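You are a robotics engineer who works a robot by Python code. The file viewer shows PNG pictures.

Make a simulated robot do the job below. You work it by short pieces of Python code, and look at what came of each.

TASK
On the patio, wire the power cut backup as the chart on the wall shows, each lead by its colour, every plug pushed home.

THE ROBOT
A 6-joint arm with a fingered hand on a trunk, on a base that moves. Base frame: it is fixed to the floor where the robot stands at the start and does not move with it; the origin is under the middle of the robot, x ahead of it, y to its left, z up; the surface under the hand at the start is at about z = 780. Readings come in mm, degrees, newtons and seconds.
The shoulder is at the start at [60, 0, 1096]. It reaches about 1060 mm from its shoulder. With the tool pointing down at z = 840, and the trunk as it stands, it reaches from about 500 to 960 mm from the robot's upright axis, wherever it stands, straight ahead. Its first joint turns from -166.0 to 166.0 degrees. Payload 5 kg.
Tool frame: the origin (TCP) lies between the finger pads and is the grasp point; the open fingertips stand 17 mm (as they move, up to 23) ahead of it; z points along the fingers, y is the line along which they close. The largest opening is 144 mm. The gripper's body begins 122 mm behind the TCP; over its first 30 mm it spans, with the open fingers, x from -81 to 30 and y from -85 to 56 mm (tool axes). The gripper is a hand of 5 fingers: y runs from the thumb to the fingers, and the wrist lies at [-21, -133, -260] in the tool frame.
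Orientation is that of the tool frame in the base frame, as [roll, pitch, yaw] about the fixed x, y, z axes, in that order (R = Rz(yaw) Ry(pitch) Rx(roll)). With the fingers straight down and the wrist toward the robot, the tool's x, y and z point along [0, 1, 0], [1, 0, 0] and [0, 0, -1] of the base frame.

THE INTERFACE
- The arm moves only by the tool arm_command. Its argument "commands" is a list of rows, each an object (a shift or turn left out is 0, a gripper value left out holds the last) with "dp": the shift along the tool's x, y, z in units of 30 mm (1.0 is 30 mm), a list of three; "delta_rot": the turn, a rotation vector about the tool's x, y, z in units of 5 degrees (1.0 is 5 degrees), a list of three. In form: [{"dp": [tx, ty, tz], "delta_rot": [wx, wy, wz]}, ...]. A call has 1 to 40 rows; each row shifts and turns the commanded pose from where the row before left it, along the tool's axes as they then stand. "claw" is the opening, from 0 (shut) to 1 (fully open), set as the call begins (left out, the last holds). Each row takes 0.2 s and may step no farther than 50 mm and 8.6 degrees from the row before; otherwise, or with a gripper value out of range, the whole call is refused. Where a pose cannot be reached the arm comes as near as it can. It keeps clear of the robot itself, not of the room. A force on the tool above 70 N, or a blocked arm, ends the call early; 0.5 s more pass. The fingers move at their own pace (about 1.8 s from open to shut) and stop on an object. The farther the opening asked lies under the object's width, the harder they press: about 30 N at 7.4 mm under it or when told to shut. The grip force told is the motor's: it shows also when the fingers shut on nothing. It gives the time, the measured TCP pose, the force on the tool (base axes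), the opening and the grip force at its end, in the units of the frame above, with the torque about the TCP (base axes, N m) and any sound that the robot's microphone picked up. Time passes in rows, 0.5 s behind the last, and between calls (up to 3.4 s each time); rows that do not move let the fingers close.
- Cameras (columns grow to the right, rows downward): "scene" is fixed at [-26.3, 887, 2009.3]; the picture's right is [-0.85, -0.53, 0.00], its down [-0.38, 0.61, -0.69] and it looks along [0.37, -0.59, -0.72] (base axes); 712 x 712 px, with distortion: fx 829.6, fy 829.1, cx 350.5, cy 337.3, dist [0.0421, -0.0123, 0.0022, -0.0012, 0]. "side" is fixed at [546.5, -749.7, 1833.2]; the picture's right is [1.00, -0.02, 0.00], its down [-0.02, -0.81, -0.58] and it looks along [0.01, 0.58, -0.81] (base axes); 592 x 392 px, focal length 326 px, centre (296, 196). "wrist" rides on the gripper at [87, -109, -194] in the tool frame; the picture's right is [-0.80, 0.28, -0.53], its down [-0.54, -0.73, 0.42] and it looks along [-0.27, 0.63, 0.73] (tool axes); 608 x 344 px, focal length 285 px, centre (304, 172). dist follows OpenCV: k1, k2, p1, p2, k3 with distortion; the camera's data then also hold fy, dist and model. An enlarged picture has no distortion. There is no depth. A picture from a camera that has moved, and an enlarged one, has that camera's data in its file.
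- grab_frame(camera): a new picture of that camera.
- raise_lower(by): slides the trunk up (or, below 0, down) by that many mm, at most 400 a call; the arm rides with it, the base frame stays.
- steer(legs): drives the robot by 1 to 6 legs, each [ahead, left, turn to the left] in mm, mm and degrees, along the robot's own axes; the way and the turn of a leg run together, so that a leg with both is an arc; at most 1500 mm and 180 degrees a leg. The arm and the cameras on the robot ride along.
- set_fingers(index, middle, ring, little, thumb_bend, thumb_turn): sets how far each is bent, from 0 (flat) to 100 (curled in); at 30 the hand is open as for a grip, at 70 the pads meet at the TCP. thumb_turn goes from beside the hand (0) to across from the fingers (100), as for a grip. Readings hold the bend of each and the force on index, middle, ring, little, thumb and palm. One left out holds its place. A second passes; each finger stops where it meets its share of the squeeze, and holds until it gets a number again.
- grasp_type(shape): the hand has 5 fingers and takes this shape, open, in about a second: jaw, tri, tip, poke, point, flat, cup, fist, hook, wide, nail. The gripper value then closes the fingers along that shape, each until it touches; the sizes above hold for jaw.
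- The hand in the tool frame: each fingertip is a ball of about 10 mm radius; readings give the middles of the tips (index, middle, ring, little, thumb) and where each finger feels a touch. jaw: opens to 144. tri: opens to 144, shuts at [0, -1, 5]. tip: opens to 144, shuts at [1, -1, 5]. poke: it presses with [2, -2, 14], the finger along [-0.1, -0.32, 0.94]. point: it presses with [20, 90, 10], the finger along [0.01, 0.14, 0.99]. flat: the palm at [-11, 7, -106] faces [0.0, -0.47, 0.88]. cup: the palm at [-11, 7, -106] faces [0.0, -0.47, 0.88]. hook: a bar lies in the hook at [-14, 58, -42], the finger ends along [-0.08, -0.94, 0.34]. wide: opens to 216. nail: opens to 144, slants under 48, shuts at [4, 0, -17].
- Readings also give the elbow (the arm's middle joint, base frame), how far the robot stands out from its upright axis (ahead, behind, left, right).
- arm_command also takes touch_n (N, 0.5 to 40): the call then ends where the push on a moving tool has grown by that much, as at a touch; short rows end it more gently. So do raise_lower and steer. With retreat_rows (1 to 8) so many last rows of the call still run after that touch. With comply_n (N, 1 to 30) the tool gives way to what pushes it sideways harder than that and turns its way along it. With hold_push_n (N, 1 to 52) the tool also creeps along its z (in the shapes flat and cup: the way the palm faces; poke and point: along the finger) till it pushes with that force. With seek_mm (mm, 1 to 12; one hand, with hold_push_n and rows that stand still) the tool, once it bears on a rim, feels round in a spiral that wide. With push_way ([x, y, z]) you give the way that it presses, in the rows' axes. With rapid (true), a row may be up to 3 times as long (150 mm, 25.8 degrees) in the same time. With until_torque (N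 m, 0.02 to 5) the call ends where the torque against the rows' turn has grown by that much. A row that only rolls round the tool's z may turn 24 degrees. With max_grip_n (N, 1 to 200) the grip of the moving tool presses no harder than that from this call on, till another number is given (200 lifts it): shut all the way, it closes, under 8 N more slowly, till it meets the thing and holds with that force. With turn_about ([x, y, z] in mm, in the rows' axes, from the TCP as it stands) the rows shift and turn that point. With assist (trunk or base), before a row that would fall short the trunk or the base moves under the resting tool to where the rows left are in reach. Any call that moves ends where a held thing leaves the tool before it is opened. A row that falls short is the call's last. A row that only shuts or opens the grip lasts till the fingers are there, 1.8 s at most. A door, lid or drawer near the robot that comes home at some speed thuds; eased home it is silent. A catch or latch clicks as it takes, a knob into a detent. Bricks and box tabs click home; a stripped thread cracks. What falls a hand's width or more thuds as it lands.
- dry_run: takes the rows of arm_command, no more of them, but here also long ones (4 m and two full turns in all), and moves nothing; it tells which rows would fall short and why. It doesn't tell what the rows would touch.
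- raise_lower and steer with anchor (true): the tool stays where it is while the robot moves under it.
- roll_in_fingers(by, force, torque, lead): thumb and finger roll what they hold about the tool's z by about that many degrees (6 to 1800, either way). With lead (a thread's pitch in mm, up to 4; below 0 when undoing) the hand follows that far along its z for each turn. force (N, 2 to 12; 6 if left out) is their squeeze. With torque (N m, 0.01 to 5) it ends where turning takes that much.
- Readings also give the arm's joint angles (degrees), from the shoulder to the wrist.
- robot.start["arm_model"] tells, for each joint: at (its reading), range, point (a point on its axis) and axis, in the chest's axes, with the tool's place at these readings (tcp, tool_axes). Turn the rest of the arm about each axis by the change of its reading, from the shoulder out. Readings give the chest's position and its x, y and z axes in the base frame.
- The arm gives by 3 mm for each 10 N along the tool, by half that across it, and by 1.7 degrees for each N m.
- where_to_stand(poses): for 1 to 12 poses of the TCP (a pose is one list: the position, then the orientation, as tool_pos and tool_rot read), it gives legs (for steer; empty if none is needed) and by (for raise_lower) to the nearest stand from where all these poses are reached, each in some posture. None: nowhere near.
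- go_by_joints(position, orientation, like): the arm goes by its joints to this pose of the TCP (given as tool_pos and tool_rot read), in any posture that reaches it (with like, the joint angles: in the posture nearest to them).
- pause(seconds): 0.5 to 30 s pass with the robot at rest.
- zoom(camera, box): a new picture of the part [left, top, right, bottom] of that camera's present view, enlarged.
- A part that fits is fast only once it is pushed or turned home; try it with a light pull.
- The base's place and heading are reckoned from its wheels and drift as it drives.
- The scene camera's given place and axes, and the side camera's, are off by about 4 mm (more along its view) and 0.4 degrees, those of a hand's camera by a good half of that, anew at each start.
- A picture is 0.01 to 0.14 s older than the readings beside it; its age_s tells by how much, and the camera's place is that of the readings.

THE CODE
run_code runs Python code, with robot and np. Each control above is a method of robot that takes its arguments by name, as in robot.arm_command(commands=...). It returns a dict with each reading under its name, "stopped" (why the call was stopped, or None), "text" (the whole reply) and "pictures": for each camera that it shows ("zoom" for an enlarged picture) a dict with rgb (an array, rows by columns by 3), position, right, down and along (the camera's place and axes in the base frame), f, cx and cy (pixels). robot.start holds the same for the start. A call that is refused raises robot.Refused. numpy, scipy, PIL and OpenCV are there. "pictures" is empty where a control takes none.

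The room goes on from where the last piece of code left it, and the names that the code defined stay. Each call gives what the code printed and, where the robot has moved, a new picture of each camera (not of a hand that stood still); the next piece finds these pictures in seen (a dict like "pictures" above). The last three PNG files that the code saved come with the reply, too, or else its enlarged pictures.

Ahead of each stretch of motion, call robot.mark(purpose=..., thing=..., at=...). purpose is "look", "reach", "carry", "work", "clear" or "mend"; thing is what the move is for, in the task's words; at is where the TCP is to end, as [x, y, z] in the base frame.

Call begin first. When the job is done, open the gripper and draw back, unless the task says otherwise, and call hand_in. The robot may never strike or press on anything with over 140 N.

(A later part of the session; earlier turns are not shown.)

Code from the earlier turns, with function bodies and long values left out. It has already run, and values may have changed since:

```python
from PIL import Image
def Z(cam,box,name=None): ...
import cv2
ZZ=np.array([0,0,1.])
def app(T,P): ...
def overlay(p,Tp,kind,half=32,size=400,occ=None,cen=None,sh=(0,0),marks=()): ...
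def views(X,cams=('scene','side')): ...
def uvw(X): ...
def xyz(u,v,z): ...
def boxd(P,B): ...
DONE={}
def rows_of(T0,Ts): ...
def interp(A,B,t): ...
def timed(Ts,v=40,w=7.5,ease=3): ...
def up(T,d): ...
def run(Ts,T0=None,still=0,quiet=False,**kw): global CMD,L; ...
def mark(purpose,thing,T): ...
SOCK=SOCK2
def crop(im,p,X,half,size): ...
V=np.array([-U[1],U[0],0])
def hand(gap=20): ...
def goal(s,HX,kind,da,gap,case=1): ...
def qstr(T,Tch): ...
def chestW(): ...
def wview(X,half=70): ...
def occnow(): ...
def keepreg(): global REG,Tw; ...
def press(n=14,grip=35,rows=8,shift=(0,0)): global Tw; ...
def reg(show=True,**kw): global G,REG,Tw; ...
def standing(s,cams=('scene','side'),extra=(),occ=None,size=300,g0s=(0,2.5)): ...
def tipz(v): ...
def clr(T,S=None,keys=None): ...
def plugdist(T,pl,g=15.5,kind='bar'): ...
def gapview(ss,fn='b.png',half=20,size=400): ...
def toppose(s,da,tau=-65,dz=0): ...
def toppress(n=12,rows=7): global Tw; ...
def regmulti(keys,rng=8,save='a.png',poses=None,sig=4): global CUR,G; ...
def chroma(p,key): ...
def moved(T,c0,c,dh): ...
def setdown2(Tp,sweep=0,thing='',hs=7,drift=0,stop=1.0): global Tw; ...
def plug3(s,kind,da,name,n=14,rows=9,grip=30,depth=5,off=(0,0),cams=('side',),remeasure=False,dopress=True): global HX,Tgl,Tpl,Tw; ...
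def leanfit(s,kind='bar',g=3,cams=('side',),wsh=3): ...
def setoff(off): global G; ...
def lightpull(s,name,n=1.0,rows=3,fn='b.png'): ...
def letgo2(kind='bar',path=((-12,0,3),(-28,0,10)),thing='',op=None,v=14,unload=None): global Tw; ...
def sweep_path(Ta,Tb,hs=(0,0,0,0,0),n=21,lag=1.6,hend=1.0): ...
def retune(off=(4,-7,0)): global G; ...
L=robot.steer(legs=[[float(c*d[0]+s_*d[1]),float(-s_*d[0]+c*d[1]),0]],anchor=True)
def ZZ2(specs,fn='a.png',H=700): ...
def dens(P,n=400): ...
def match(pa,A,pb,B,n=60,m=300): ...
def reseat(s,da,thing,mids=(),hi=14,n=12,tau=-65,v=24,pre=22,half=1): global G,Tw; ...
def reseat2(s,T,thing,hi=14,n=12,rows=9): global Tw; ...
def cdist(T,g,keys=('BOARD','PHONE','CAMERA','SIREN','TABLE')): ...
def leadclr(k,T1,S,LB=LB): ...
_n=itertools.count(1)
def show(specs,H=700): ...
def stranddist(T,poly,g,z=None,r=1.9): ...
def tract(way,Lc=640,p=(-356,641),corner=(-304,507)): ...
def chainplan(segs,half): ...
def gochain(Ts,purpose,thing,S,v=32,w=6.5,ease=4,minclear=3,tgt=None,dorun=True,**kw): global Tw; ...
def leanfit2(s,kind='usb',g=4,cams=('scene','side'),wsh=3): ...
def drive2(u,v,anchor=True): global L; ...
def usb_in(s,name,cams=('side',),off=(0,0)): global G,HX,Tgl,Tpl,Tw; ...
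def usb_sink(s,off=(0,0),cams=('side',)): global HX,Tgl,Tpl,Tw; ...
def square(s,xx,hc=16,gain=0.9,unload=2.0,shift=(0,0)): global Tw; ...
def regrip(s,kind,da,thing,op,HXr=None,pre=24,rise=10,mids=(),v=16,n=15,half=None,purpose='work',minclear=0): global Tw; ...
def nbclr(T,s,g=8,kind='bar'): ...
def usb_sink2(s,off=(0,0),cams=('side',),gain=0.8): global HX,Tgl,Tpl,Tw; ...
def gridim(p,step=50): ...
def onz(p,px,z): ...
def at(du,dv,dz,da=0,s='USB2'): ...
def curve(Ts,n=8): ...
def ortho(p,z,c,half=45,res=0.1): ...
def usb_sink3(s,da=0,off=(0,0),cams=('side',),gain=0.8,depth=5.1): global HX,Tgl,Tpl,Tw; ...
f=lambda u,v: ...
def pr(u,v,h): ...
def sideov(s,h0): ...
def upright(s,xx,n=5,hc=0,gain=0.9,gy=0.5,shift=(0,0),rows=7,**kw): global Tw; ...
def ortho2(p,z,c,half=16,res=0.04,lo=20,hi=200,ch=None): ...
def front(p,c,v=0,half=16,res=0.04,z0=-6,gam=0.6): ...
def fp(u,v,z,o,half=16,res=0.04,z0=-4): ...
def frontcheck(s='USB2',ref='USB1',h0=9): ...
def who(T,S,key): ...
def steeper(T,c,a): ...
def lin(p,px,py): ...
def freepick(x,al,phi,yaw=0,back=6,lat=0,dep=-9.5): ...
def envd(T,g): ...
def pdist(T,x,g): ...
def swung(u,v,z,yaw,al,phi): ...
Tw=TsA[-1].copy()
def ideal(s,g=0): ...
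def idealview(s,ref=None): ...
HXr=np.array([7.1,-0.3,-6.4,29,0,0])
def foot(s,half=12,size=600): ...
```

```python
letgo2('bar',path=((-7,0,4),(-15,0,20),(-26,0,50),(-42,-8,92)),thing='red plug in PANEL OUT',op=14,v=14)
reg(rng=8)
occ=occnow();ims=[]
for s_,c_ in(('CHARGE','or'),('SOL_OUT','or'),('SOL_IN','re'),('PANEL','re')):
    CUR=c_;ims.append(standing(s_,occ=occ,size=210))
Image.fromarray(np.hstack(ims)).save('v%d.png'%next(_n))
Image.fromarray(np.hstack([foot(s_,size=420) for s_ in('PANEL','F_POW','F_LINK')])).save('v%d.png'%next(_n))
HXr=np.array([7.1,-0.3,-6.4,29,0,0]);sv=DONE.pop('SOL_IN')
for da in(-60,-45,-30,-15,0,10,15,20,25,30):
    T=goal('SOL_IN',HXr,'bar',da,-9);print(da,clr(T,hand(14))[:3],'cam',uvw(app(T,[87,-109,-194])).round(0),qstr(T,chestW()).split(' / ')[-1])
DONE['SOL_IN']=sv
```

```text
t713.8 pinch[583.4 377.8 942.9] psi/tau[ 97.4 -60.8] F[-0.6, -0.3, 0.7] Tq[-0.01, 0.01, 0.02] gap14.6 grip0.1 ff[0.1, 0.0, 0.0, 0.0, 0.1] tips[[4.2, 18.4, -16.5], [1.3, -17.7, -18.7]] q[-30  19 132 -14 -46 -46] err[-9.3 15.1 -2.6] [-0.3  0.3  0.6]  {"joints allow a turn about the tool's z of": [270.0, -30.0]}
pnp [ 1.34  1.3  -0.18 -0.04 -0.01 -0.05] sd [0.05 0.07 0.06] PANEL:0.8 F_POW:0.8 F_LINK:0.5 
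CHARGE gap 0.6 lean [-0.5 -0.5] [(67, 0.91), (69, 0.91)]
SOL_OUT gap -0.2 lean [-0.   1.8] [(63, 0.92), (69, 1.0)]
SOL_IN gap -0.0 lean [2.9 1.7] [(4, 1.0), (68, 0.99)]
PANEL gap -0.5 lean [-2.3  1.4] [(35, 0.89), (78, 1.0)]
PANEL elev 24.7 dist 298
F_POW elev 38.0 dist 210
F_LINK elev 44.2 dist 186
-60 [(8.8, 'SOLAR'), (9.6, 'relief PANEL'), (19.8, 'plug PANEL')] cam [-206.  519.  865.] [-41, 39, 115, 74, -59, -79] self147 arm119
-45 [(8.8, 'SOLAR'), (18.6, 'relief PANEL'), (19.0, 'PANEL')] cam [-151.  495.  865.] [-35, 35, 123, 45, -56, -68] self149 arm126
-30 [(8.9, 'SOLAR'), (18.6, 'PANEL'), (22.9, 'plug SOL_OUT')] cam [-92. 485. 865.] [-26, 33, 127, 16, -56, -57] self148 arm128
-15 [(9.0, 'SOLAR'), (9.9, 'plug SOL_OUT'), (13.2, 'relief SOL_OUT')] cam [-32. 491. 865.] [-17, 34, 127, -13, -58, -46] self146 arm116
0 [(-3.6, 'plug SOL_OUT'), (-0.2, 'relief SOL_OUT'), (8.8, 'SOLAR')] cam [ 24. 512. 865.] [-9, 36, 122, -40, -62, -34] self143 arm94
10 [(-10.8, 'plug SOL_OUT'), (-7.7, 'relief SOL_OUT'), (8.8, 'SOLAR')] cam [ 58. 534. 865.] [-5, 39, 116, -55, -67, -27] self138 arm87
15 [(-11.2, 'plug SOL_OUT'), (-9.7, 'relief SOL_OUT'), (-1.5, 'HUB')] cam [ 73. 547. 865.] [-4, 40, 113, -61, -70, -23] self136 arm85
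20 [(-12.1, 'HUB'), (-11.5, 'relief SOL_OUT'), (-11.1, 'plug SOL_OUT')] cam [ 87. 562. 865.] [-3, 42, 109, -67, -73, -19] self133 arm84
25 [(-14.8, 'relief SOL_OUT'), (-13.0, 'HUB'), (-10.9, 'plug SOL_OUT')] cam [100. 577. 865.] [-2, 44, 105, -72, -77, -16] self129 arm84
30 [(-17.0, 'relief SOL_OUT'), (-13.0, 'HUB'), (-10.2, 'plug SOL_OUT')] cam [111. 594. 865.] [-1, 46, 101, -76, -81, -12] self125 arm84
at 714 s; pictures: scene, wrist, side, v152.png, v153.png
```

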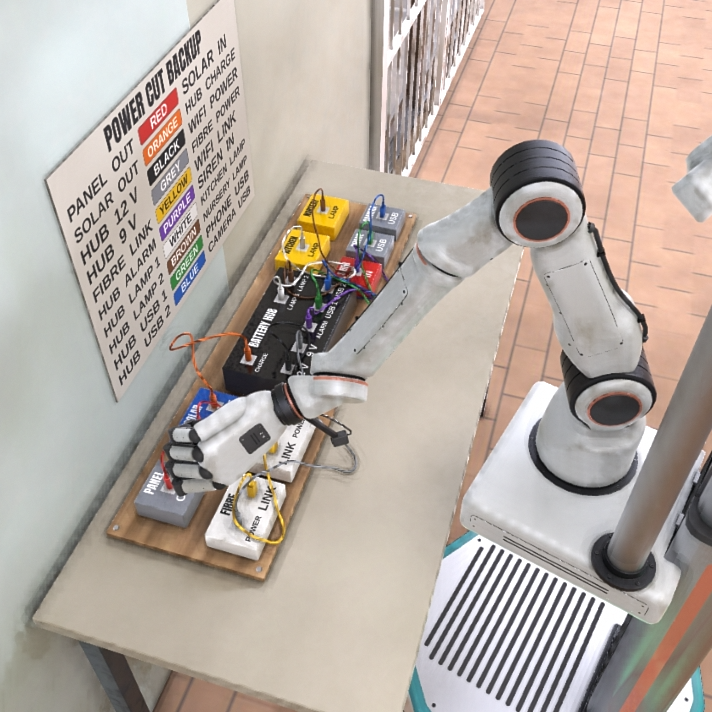

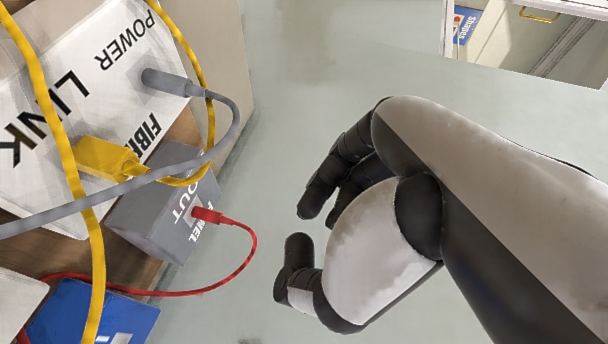

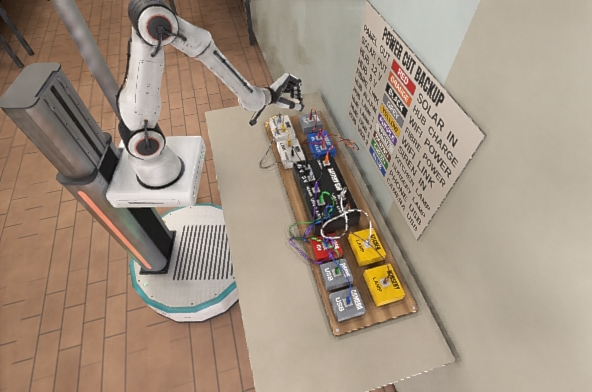

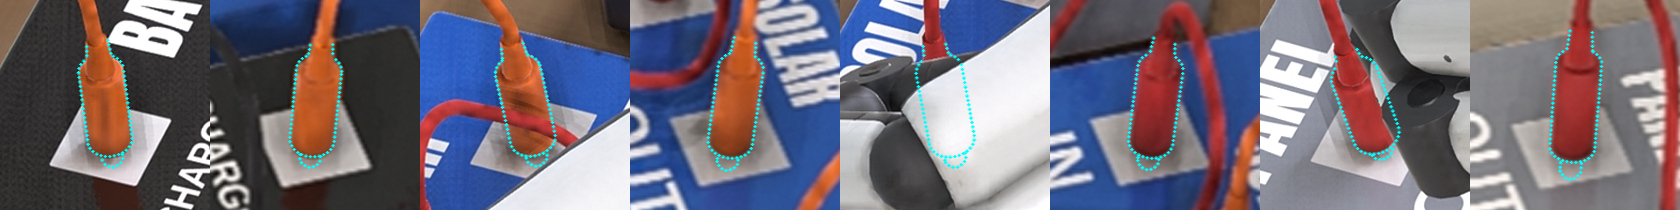

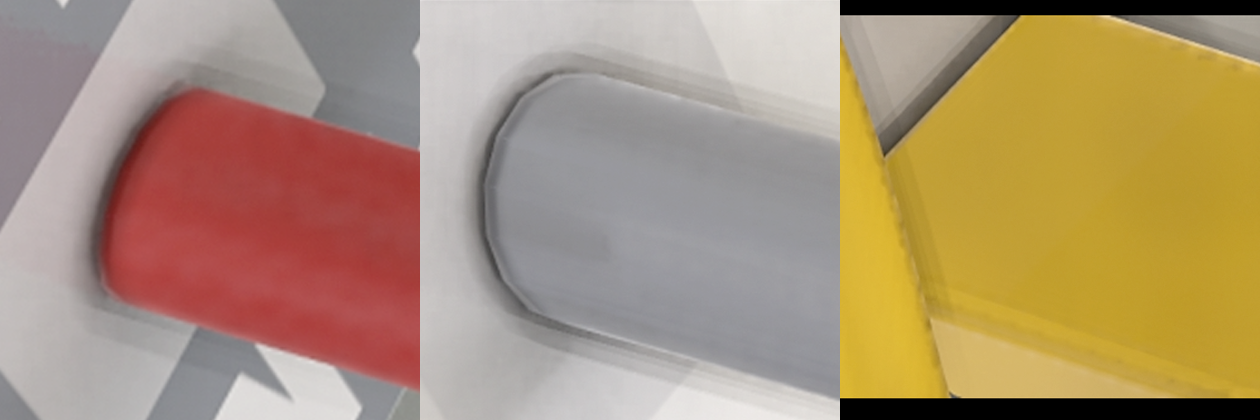

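```python
import glob,os
pa=views(SOCK['SOL_IN']+14*ZZ,('scene',))[0];cur=np.asarray(pa['rgb']).astype(float)
fs=sorted(glob.glob('*_zoom.png'),key=os.path.getmtime)[-130:];print(os.getcwd(),len(fs))
cand=[]
for f in fs:
    im=np.asarray(Image.open(f).convert('RGB')).astype(float)
    if im.shape==cur.shape: cand.append((f,round(float(np.abs(im[:250,:300]-cur[:250,:300]).mean()),1),round(float(np.abs(im[300:420,320:400]-cur[300:420,320:400]).mean()),1)))
print(cand)
```

```text
/workdir/runs/start0 0
[]
at 714 s; pictures: 3325_zoom.png
```

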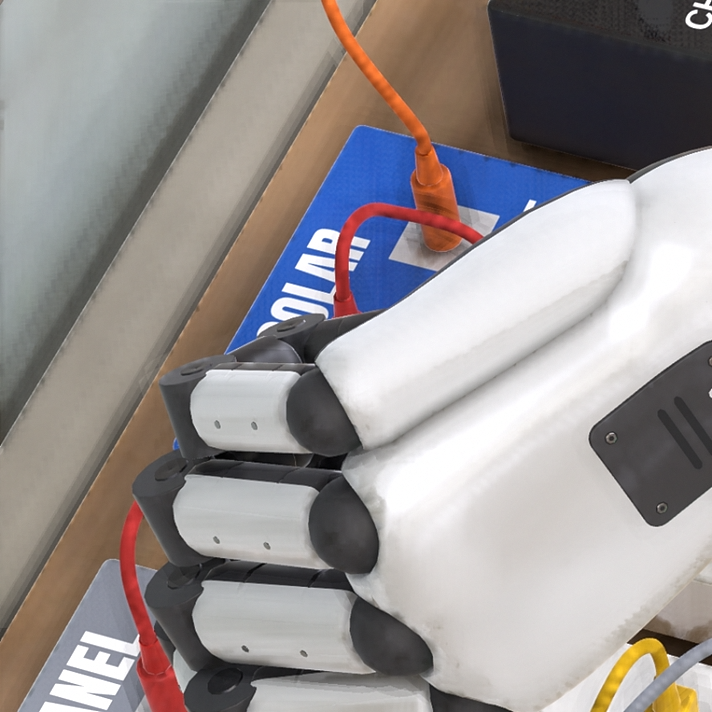

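```python
S=hand(15);dB=-220*V
for nm,B in {'left':np.array([[-262,490,780],[0,605,908]])}.items(): print(nm,[int((boxd(uvw(app(up(Tw,t*dB),S[:,:3])),B)-S[:,3]).min()) for t in np.linspace(0,1,11)])
c0=uvw(L['chest position']);mark('clear','the wired board',up(Tw,dB));drive2(c0[0],c0[1]-220,anchor=False)
print(L['stopped'])
occ=occnow();ims=[];colr={'PANEL':'re','SOL_IN':'re','SOL_OUT':'or','CHARGE':'or','12V':None,'W_POW':None,'9V':'gy','F_POW':'gy','F_LINK':'ye','W_LINK':'ye','ALARM':'pu','SIREN':'pu','LAMP1':'wh','KITCHEN':'wh','LAMP2':'br','NURSERY':'br','USB1':'gr','PHONE':'gr','USB2':'bl','CAMERA':'bl'}
for s_,c_ in colr.items():
    CUR=c_;ims.append(standing(s_,occ=occ,size=200))
Image.fromarray(np.vstack([np.hstack(ims[i:i+4]) for i in range(0,20,4)])).save('v%d.png'%next(_n))
```

```text
left [37, 29, 21, 17, 17, 17, 17, 17, 17, 25, 40]
t715.5 pinch[363.6 322.6 940.1] psi/tau[ 97.7 -60.8] F[0.4, 0.0, 0.6] Tq[-0.01, -0.02, 0.03] gap14.6 grip0.1 ff[0.1, 0.0, 0.1, 0.1, 0.1] tips[[4.2, 18.4, -16.5], [1.3, -17.7, -18.7]] q[-30  19 132 -13 -46 -46]  
[-209.0, -36.5, 1.1] [ -15.95 -211.69 1098.9 ]
None
PANEL gap -0.2 lean [-2.1  1.3] [(58, 1.0), (79, 1.0)]
SOL_IN gap 0.3 lean [3.  1.7] [(65, 1.0), (69, 0.99)]
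SOL_OUT gap -0.2 lean [-0.   1.8] [(63, 0.92), (69, 1.0)]
CHARGE gap 0.6 lean [-0.5 -0.6] [(67, 0.85), (69, 0.93)]
12V gap 0.5 lean [-2.8 -2.6] [(62, 0.95), (69, 0.77)]
W_POW gap -0.3 lean [ 0.5 -2.6] [(60, 1.0), (66, 1.0)]
9V gap -0.5 lean [-0.1 -2. ] [(64, 0.31), (61, 0.85)]
F_POW gap 0.2 lean [ 0.9 -0.1] [(57, 0.49), (75, 0.76)]
F_LINK gap -0.8 lean [ 2.2 -0.5] [(62, 0.68), (74, 0.92)]
W_LINK gap -1.1 lean [-0.1 -0.5] [(63, 0.94), (72, 1.0)]
ALARM gap 0.9 lean [-2.4 -0.4] [(68, 0.99), (64, 0.81)]
SIREN gap 0.4 lean [ 0.8 -1.7] [(71, 0.77), (46, 0.65)]
LAMP1 gap 0.5 lean [1.2 0.6] [(74, 0.3), (57, 0.68)]
KITCHEN gap -1.2 lean [-0.5  0.3] [(70, 0.14), (50, 0.18)]
LAMP2 gap -0.1 lean [-2.4 -0.1] [(69, 0.71), (59, 0.9)]
NURSERY gap -6.8 lean [-0.7 -0. ] [(60, 0.42), (37, 0.68)]
USB1 gap 1.4 lean [0.6 1.5] [(95, 0.25), (82, 0.76)]
PHONE gap 1.0 lean [0.9 0.8] [(99, 0.36), (77, 0.83)]
USB2 gap 0.9 lean [ 0.  -0.5] [(86, 0.29), (71, 0.56)]
CAMERA gap 0.9 lean [-0.2 -0.8] [(79, 0.33), (48, 0.81)]
at 716 s; pictures: scene, wrist, side, v154.png
```

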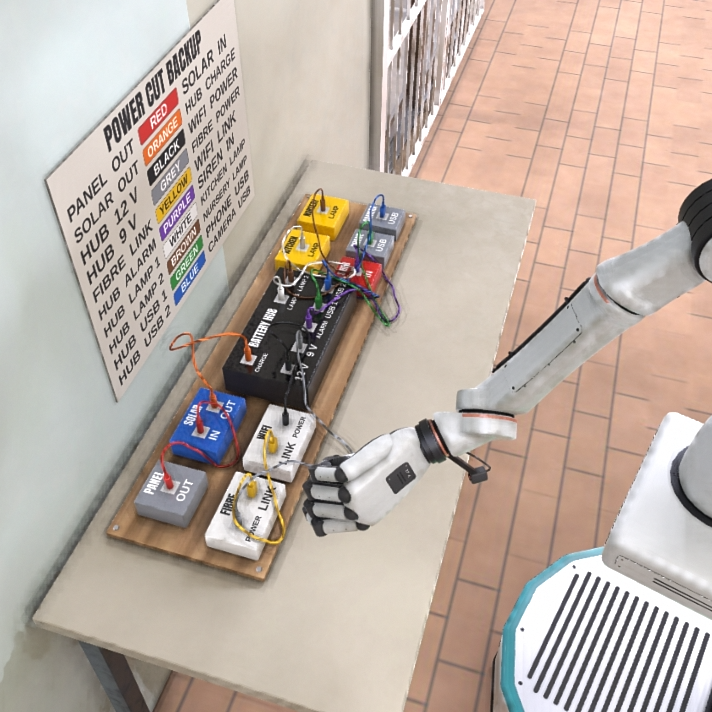

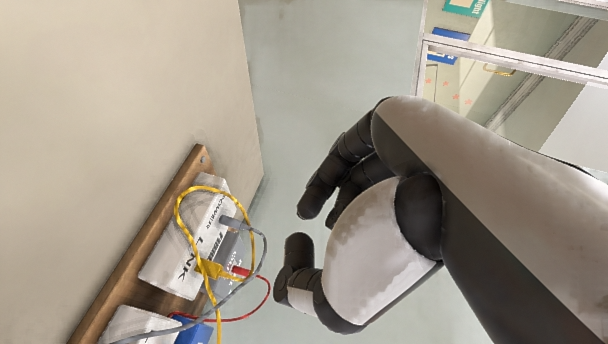

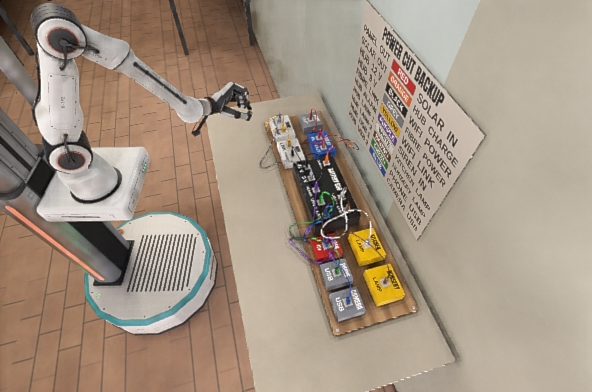

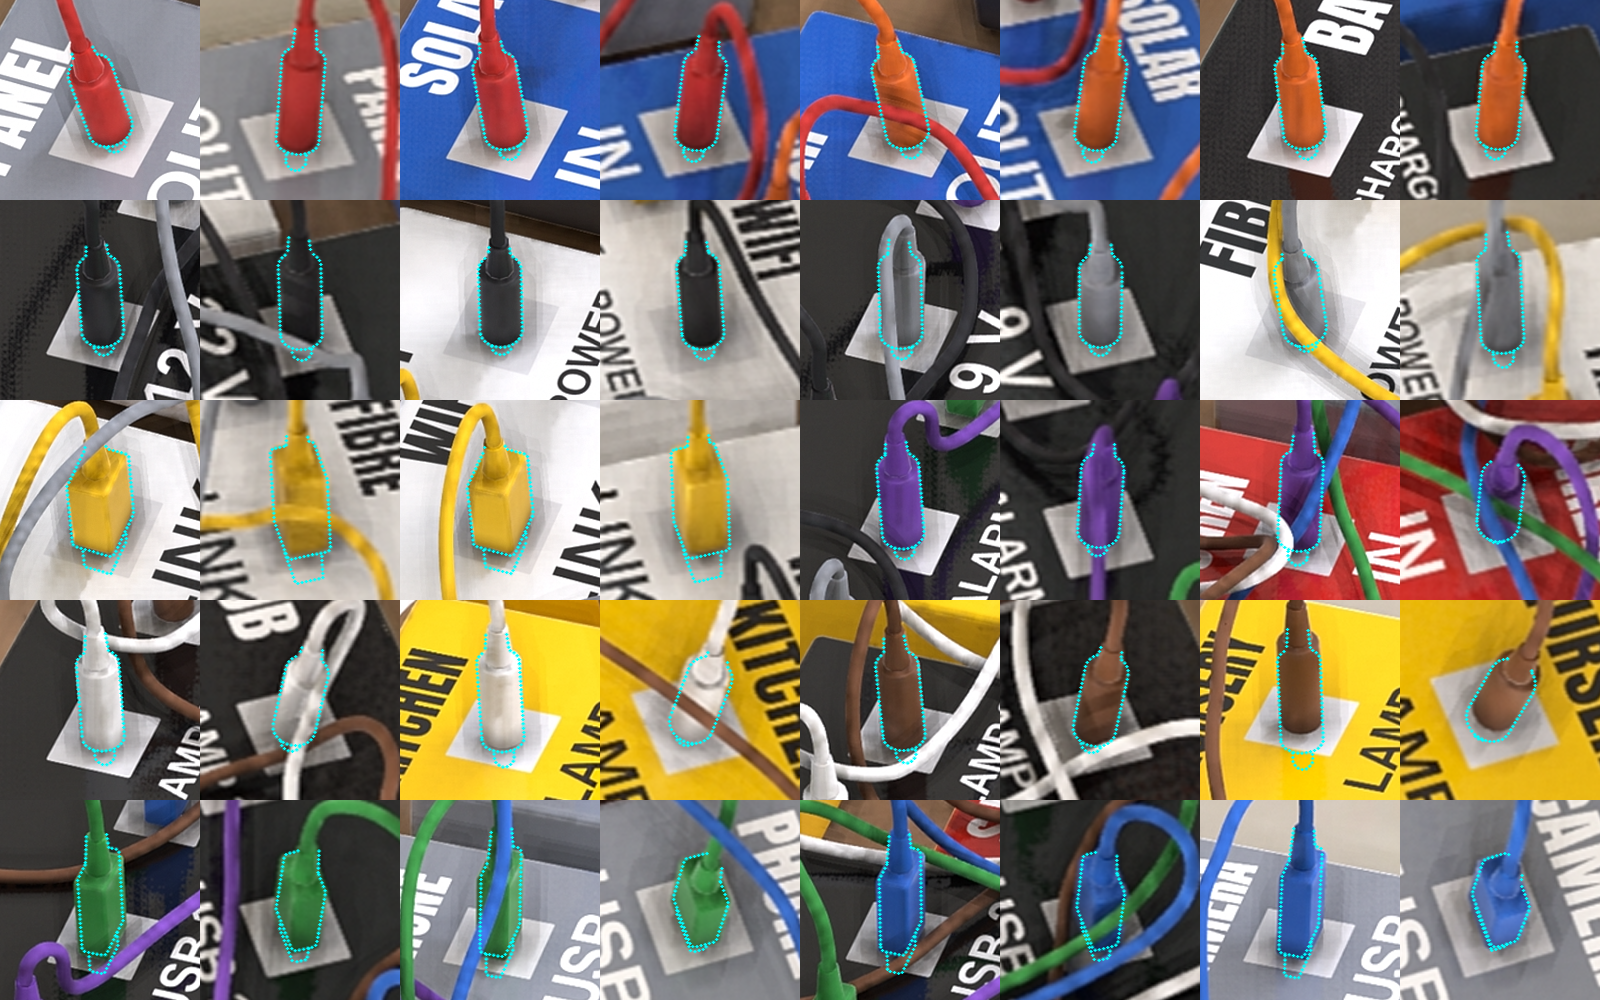

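```python
def avgview(X,cam,n=4):
    ps=[views(X,(cam,))[0] for _ in range(n)];p=dict(ps[0]);p['rgb']=np.mean([np.asarray(q['rgb']).astype(np.float32) for q in ps],0).astype(np.uint8);return p
AV={};ims=[]
for s_ in colr:
    X=SOCK[s_]+10*ZZ;AV[s_]=[avgview(X,c_,3) for c_ in('scene','side')]
    im=np.ascontiguousarray(crop(AV[s_][0]['rgb'],AV[s_][0],SOCK[s_]+8*ZZ,19,340));cv2.putText(im,s_,(4,16),0,0.55,(0,255,255),2);ims.append(im)
Image.fromarray(np.vstack([np.hstack(ims[i:i+5]) for i in range(0,20,5)])).save('v%d.png'%next(_n))
CUR=None
for s_ in('PANEL','SOL_IN','SOL_OUT','CHARGE','12V','9V','ALARM','SIREN','LAMP1','LAMP2','KITCHEN','NURSERY'): _=standing(s_,occ=occ,size=100,g0s=(0,1.5))
```

```text
PANEL gap -0.2 lean [-2.2  1.3] [(58, 1.0), (78, 1.0)]
SOL_IN gap 0.4 lean [3.  1.7] [(65, 1.0), (69, 1.0)]
SOL_OUT gap -0.1 lean [0.1 1.8] [(64, 0.95), (69, 1.0)]
CHARGE gap 0.0 lean [-0.5 -0.3] [(69, 1.0), (66, 1.0)]
12V gap 0.3 lean [-2.9 -2.8] [(62, 0.95), (68, 0.74)]
9V gap 1.9 lean [ 0.9 -1.7] [(89, 0.57), (85, 0.71)]
ALARM gap 0.2 lean [-2.1  0. ] [(65, 1.0), (61, 0.9)]
SIREN gap 0.4 lean [ 1.  -1.3] [(72, 0.92), (46, 0.87)]
LAMP1 gap 0.3 lean [1.2 1.1] [(72, 0.89), (56, 0.89)]
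LAMP2 gap 0.2 lean [-1.  -0.1] [(71, 0.93), (56, 0.98)]
KITCHEN gap 0.3 lean [-1.6 -1.6] [(73, 1.0), (52, 0.96)]
NURSERY gap -0.2 lean [-0.8 -0. ] [(77, 1.0), (46, 1.0)]
at 716 s; pictures: v155.png
```

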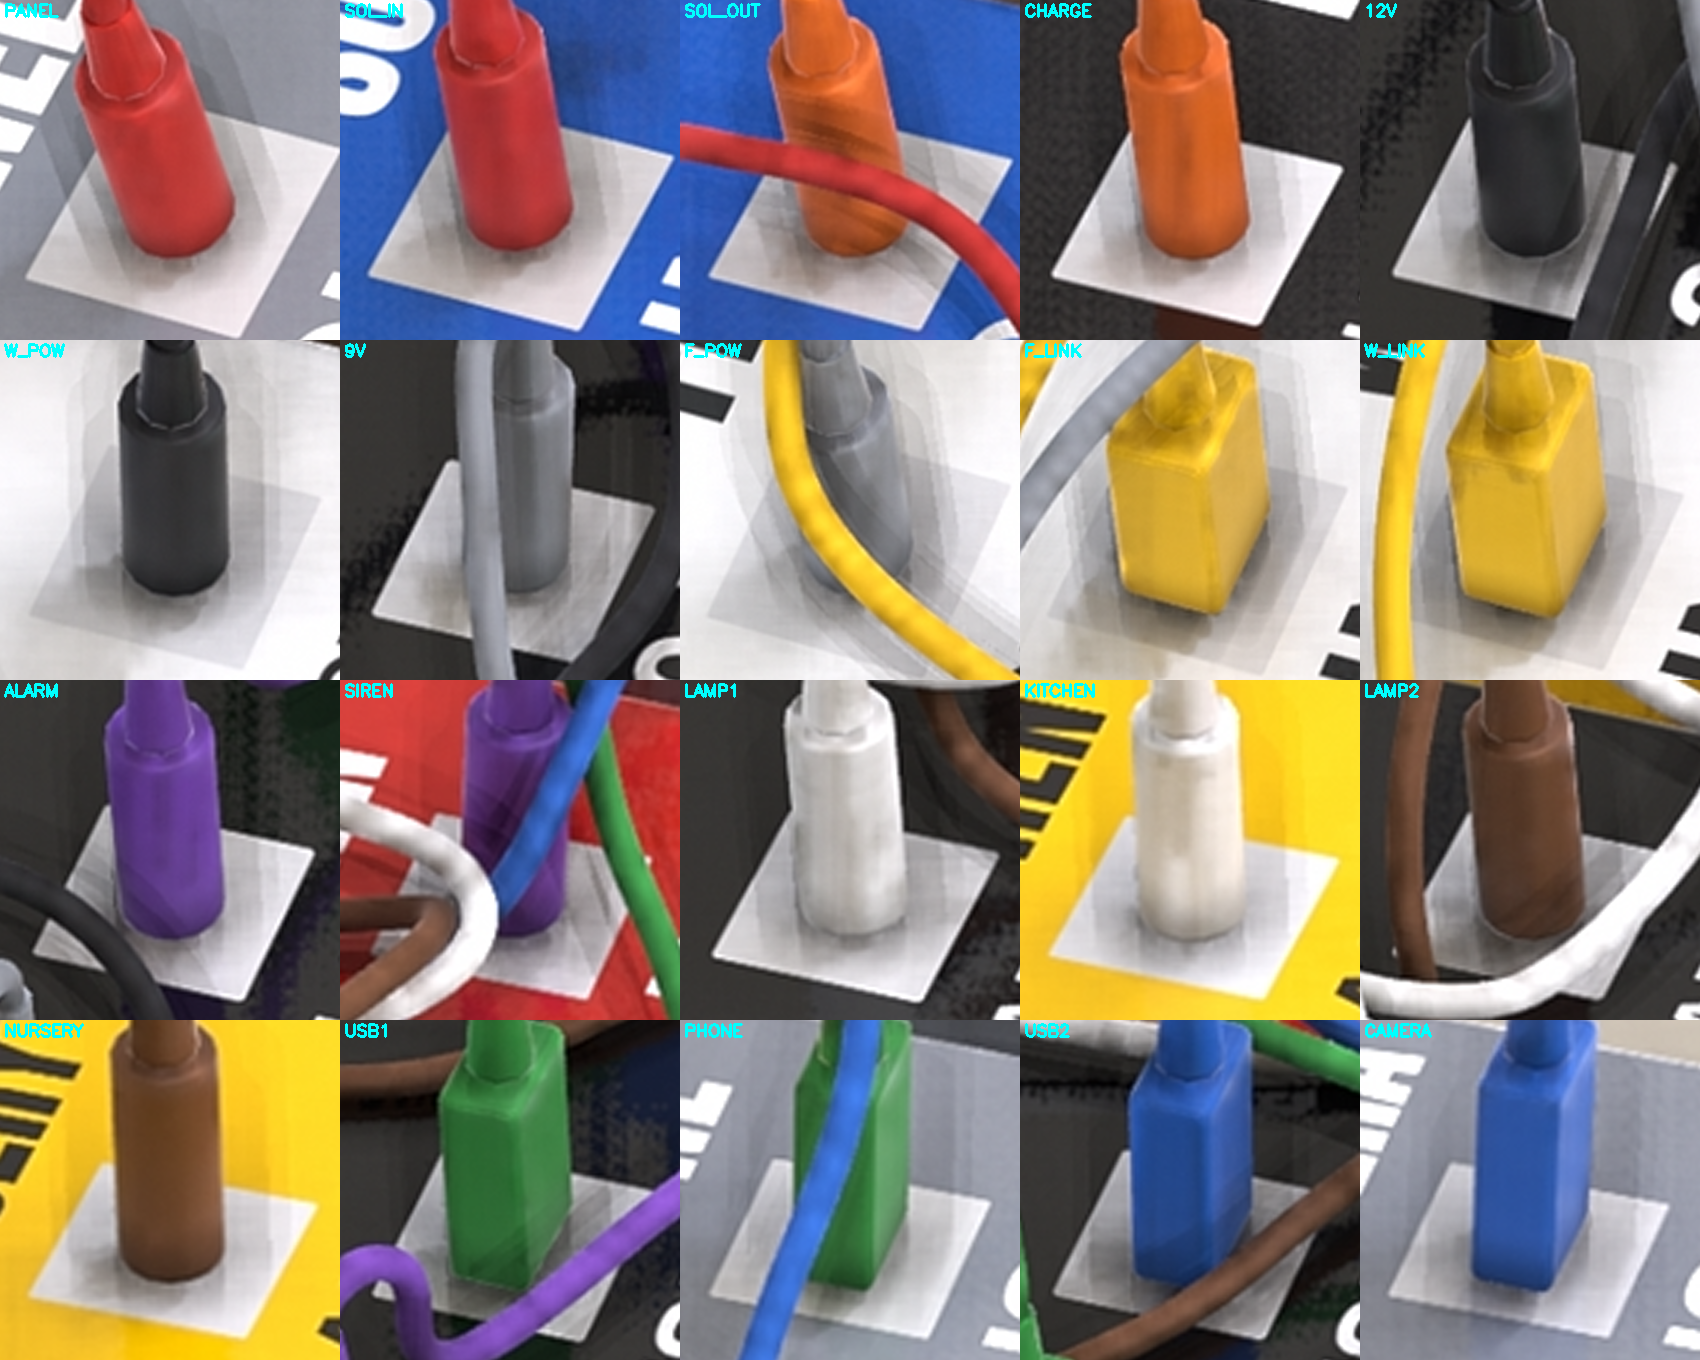

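```python
rows=[]
for ci in(0,1):
    r=[]
    for s_ in('CHARGE','12V','9V','ALARM'):
        p=avgview(SOCK[s_]+14*ZZ,('scene','side')[ci],6);p['rgb']=(255*(p['rgb']/255.)**0.7).astype(np.uint8)
        r.append(overlay(p,ideal(s_),'bar',size=420,half=21))
    rows.append(np.hstack(r))
Image.fromarray(np.vstack(rows)).save('v%d.png'%next(_n))
```

```text
at 716 s; pictures: v156.png
```

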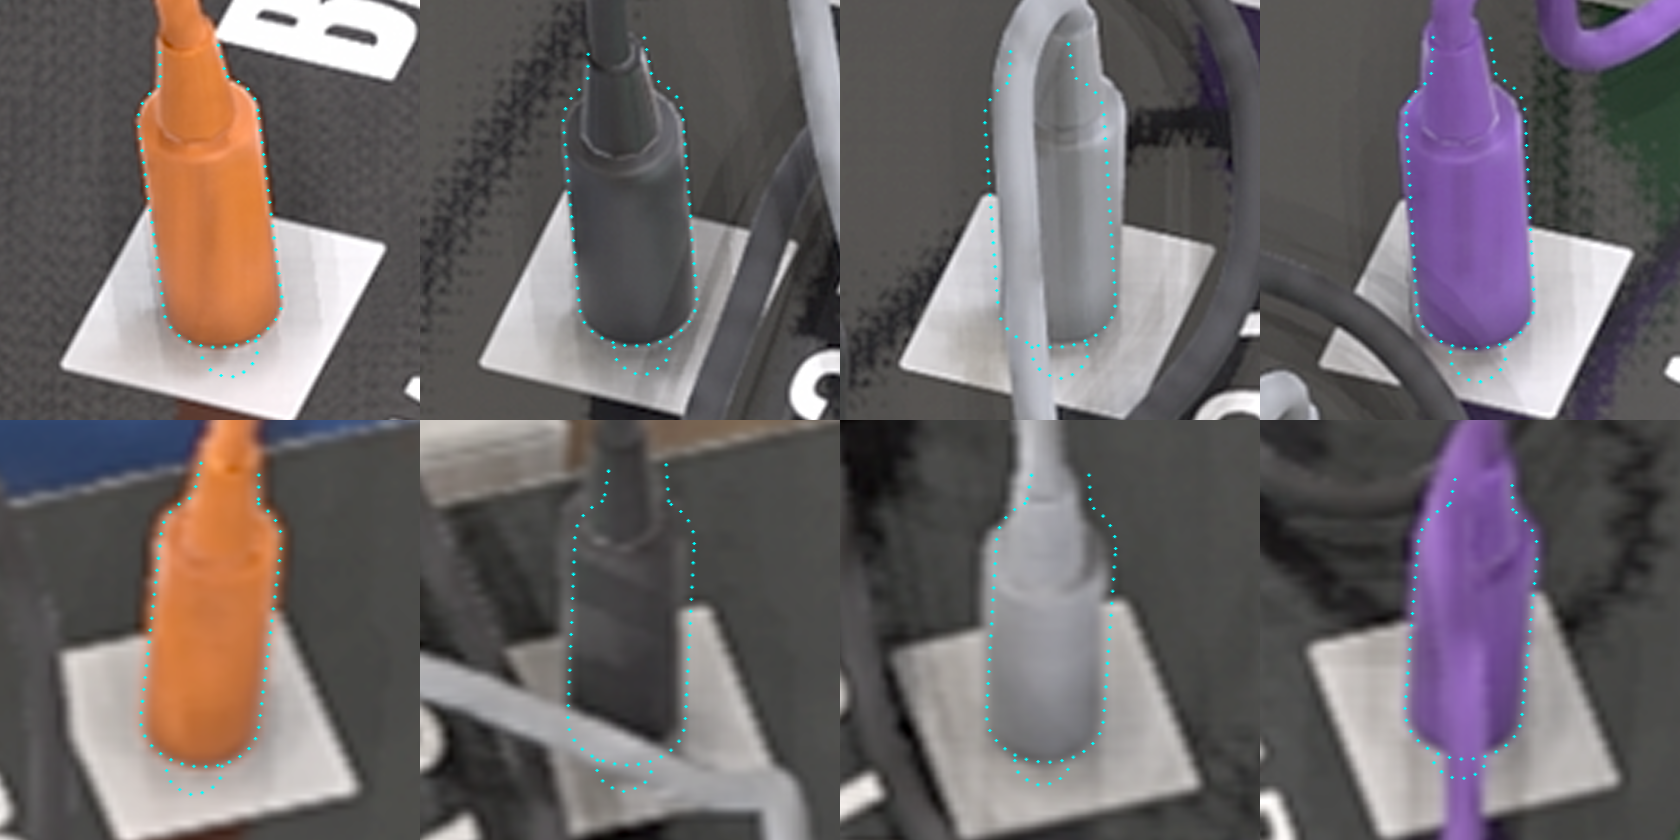

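```python
p=Z('scene',(30,0,290,410));Image.fromarray(cv2.resize(np.asarray(p['rgb']).astype(np.uint8),None,fx=1.5,fy=1.5,interpolation=cv2.INTER_CUBIC)).save('v%d.png'%next(_n))
show([('scene',(230,170,430,370)),('scene',(110,330,370,590))],H=850)
```

```text
at 716 s; pictures: v157.png, v158.png
```

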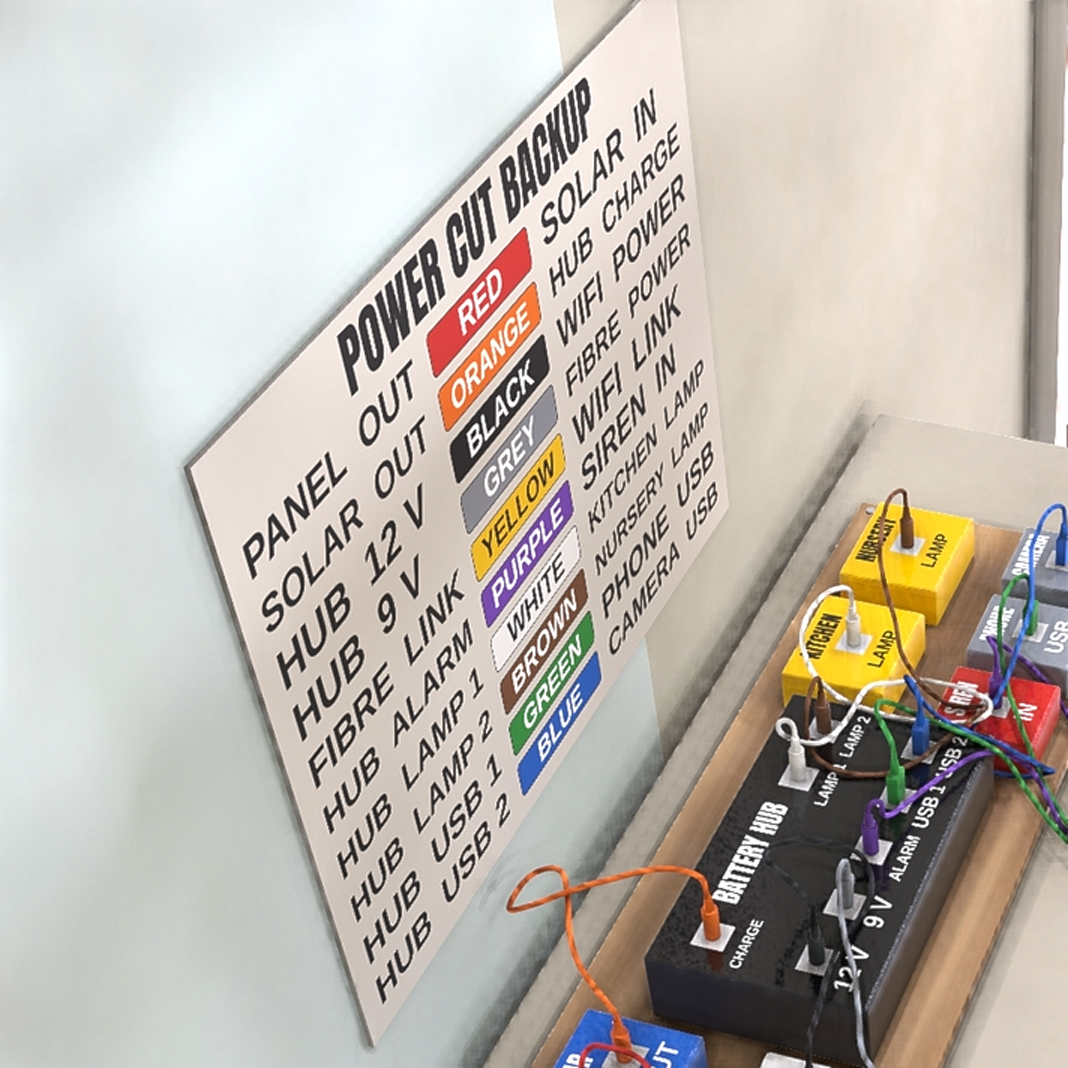

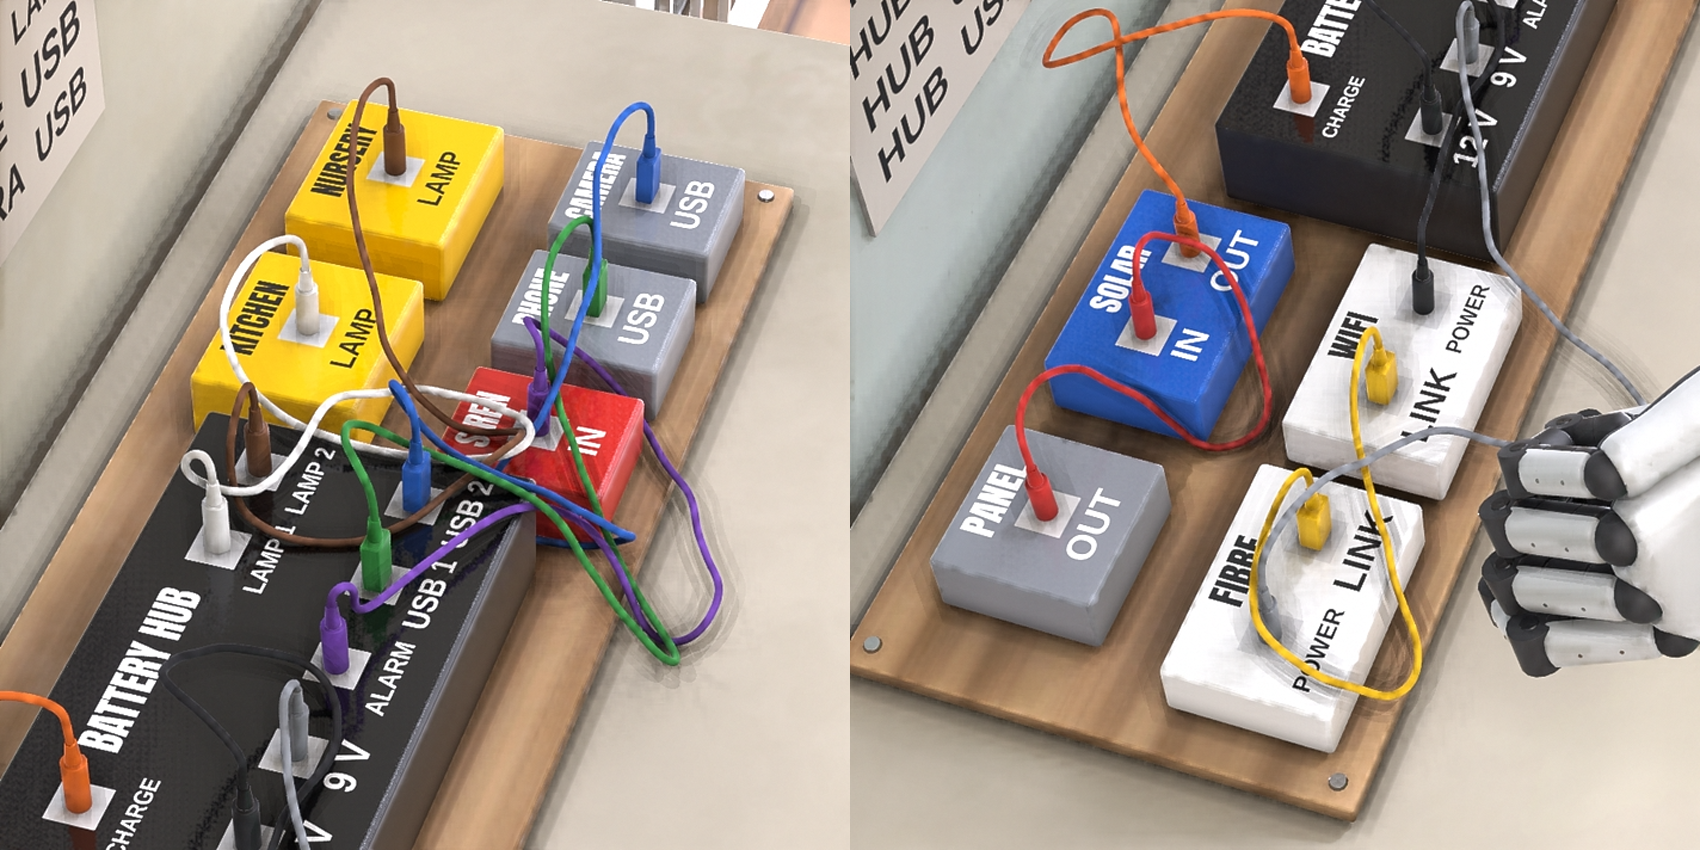

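```python
print(np.round(Tw,2))
r=robot.grab_frame(camera='scene')
from PIL import Image
Image.fromarray(r['pictures']['scene']['rgb']).save('final_scene.png')
print(r['text'][:600])
```

```text
[[ -0.48  -0.12   0.87 389.29]
 [ -0.06   0.99   0.11 314.67]
 [ -0.87  -0.    -0.49 931.6 ]
 [  0.     0.     0.     1.  ]]
taken
at 716 s; pictures: final_scene.png
```

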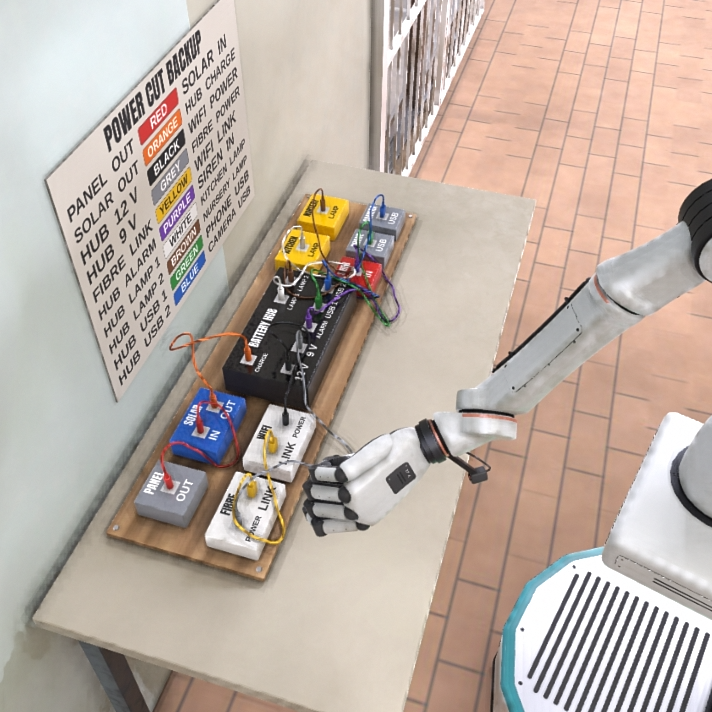

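```python
T1=up(Tw,[-25,0,55])
Ts=timed([interp(Tw,T1,t) for t in np.linspace(0,1,6)],v=9,w=4,ease=2)
d=robot.dry_run(commands=rows_of(Tw,Ts));print(d['text'][:400])
if 'short' in d['text'] and 'no row' not in d['text'].lower() and 'none' not in d['text'].lower():
    print('check dry run')
else:
    mark('clear','the wired board',T1)
    run(Ts,T0=Tw,claw=1)
    print(L['text'][:900])
```

```text
every row is in reach
fingertips at the last pose, as now bent (base frame): [[336.0, 340.0, 995.0], [303.0, 311.0, 1035.0], [304.0, 307.0, 1060.0], [304.0, 305.0, 1078.0], [340.0, 304.0, 998.0]]
t717.4 pinch[339.4 321.7 996.1] psi/tau[ 97.6 -60.8] F[0.5, 0.6, 0.1] Tq[-0.01, -0.03, -0.05] gap139.2 grip0.0 ff[0.0, 0.0, 0.0, 0.0, 0.0] tips[[1.2, 81.1, 4.1], [-0.2, -82.0, 2.5]] q[-32   8 135 -17 -38 -45] err[-9.6 10.   4.6] [-0.1  0.1  0.6]  {"joints allow a turn about the tool's z of": [260.0, -20.0]}
t: 717.4
tool_pos: [354.7, 324.7, 991.2]
tool_rot: [-179.8, 60.8, -172.2]
force: [0.5, 0.6, 0.1]
ft_torque: [-0.01, -0.03, -0.05]
finger_gap: 139.2
grasp_force: 0.0
shape: nail
bend: [30.0, 93.0, 95.0, 96.0, 33.0, 97.0]
finger forces: [0.0, 0.0, 0.0, 0.0, 0.0, 0.1]
fingertips: [[1.2, 81.1, 4.1], [-13.1, -5.6, -67.0], [-34.1, -9.6, -79.1], [-50.8, -11.7, -88.1], [-0.2, -82.0, 2.5]]
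joint angles: [-32.3, 8.3, 0.0, 134.9, -17.3, -37.6, -44.6]
elbow: [-76.2, 12.9, 1441.8]
joints allow a turn about the tool's z of: [260.0, -20.0]
trunk travel left (down, up): [-505.0, 85.0]
robot x, y, heading: [-209.2, -36.5, 1.1]
stands out: [598.0, 319.0, 448.0, 319.0]
chest position: [-209.3, -38.0, 1099.0]
chest axes: [[0.9999, 0.0154, -0.0002], [-0.0154, 0.9999, -0.0005], [0.0002, 0.0005, 1.0]]
at 717 s; pictures: scene, wrist, side
```

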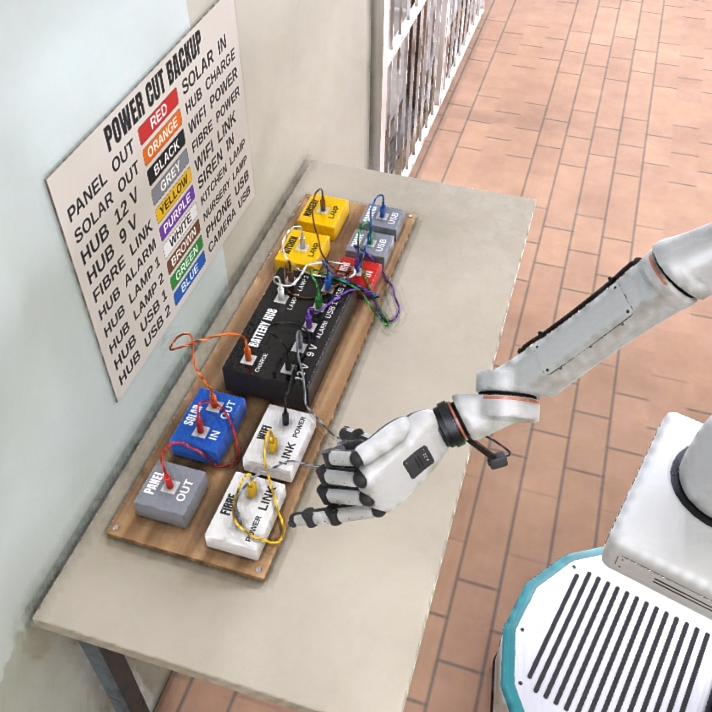

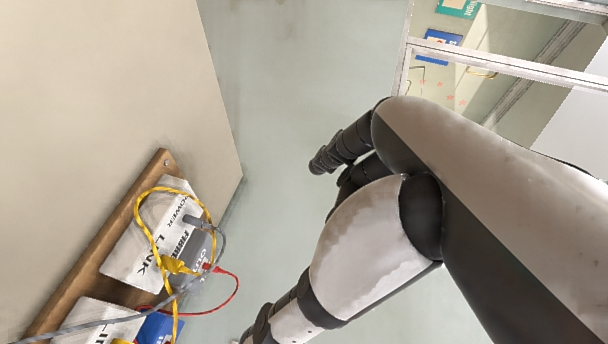

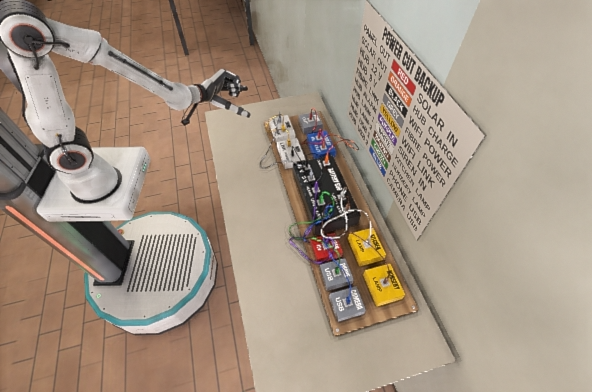

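Request:
hand_in()

```text
Handed in.
```

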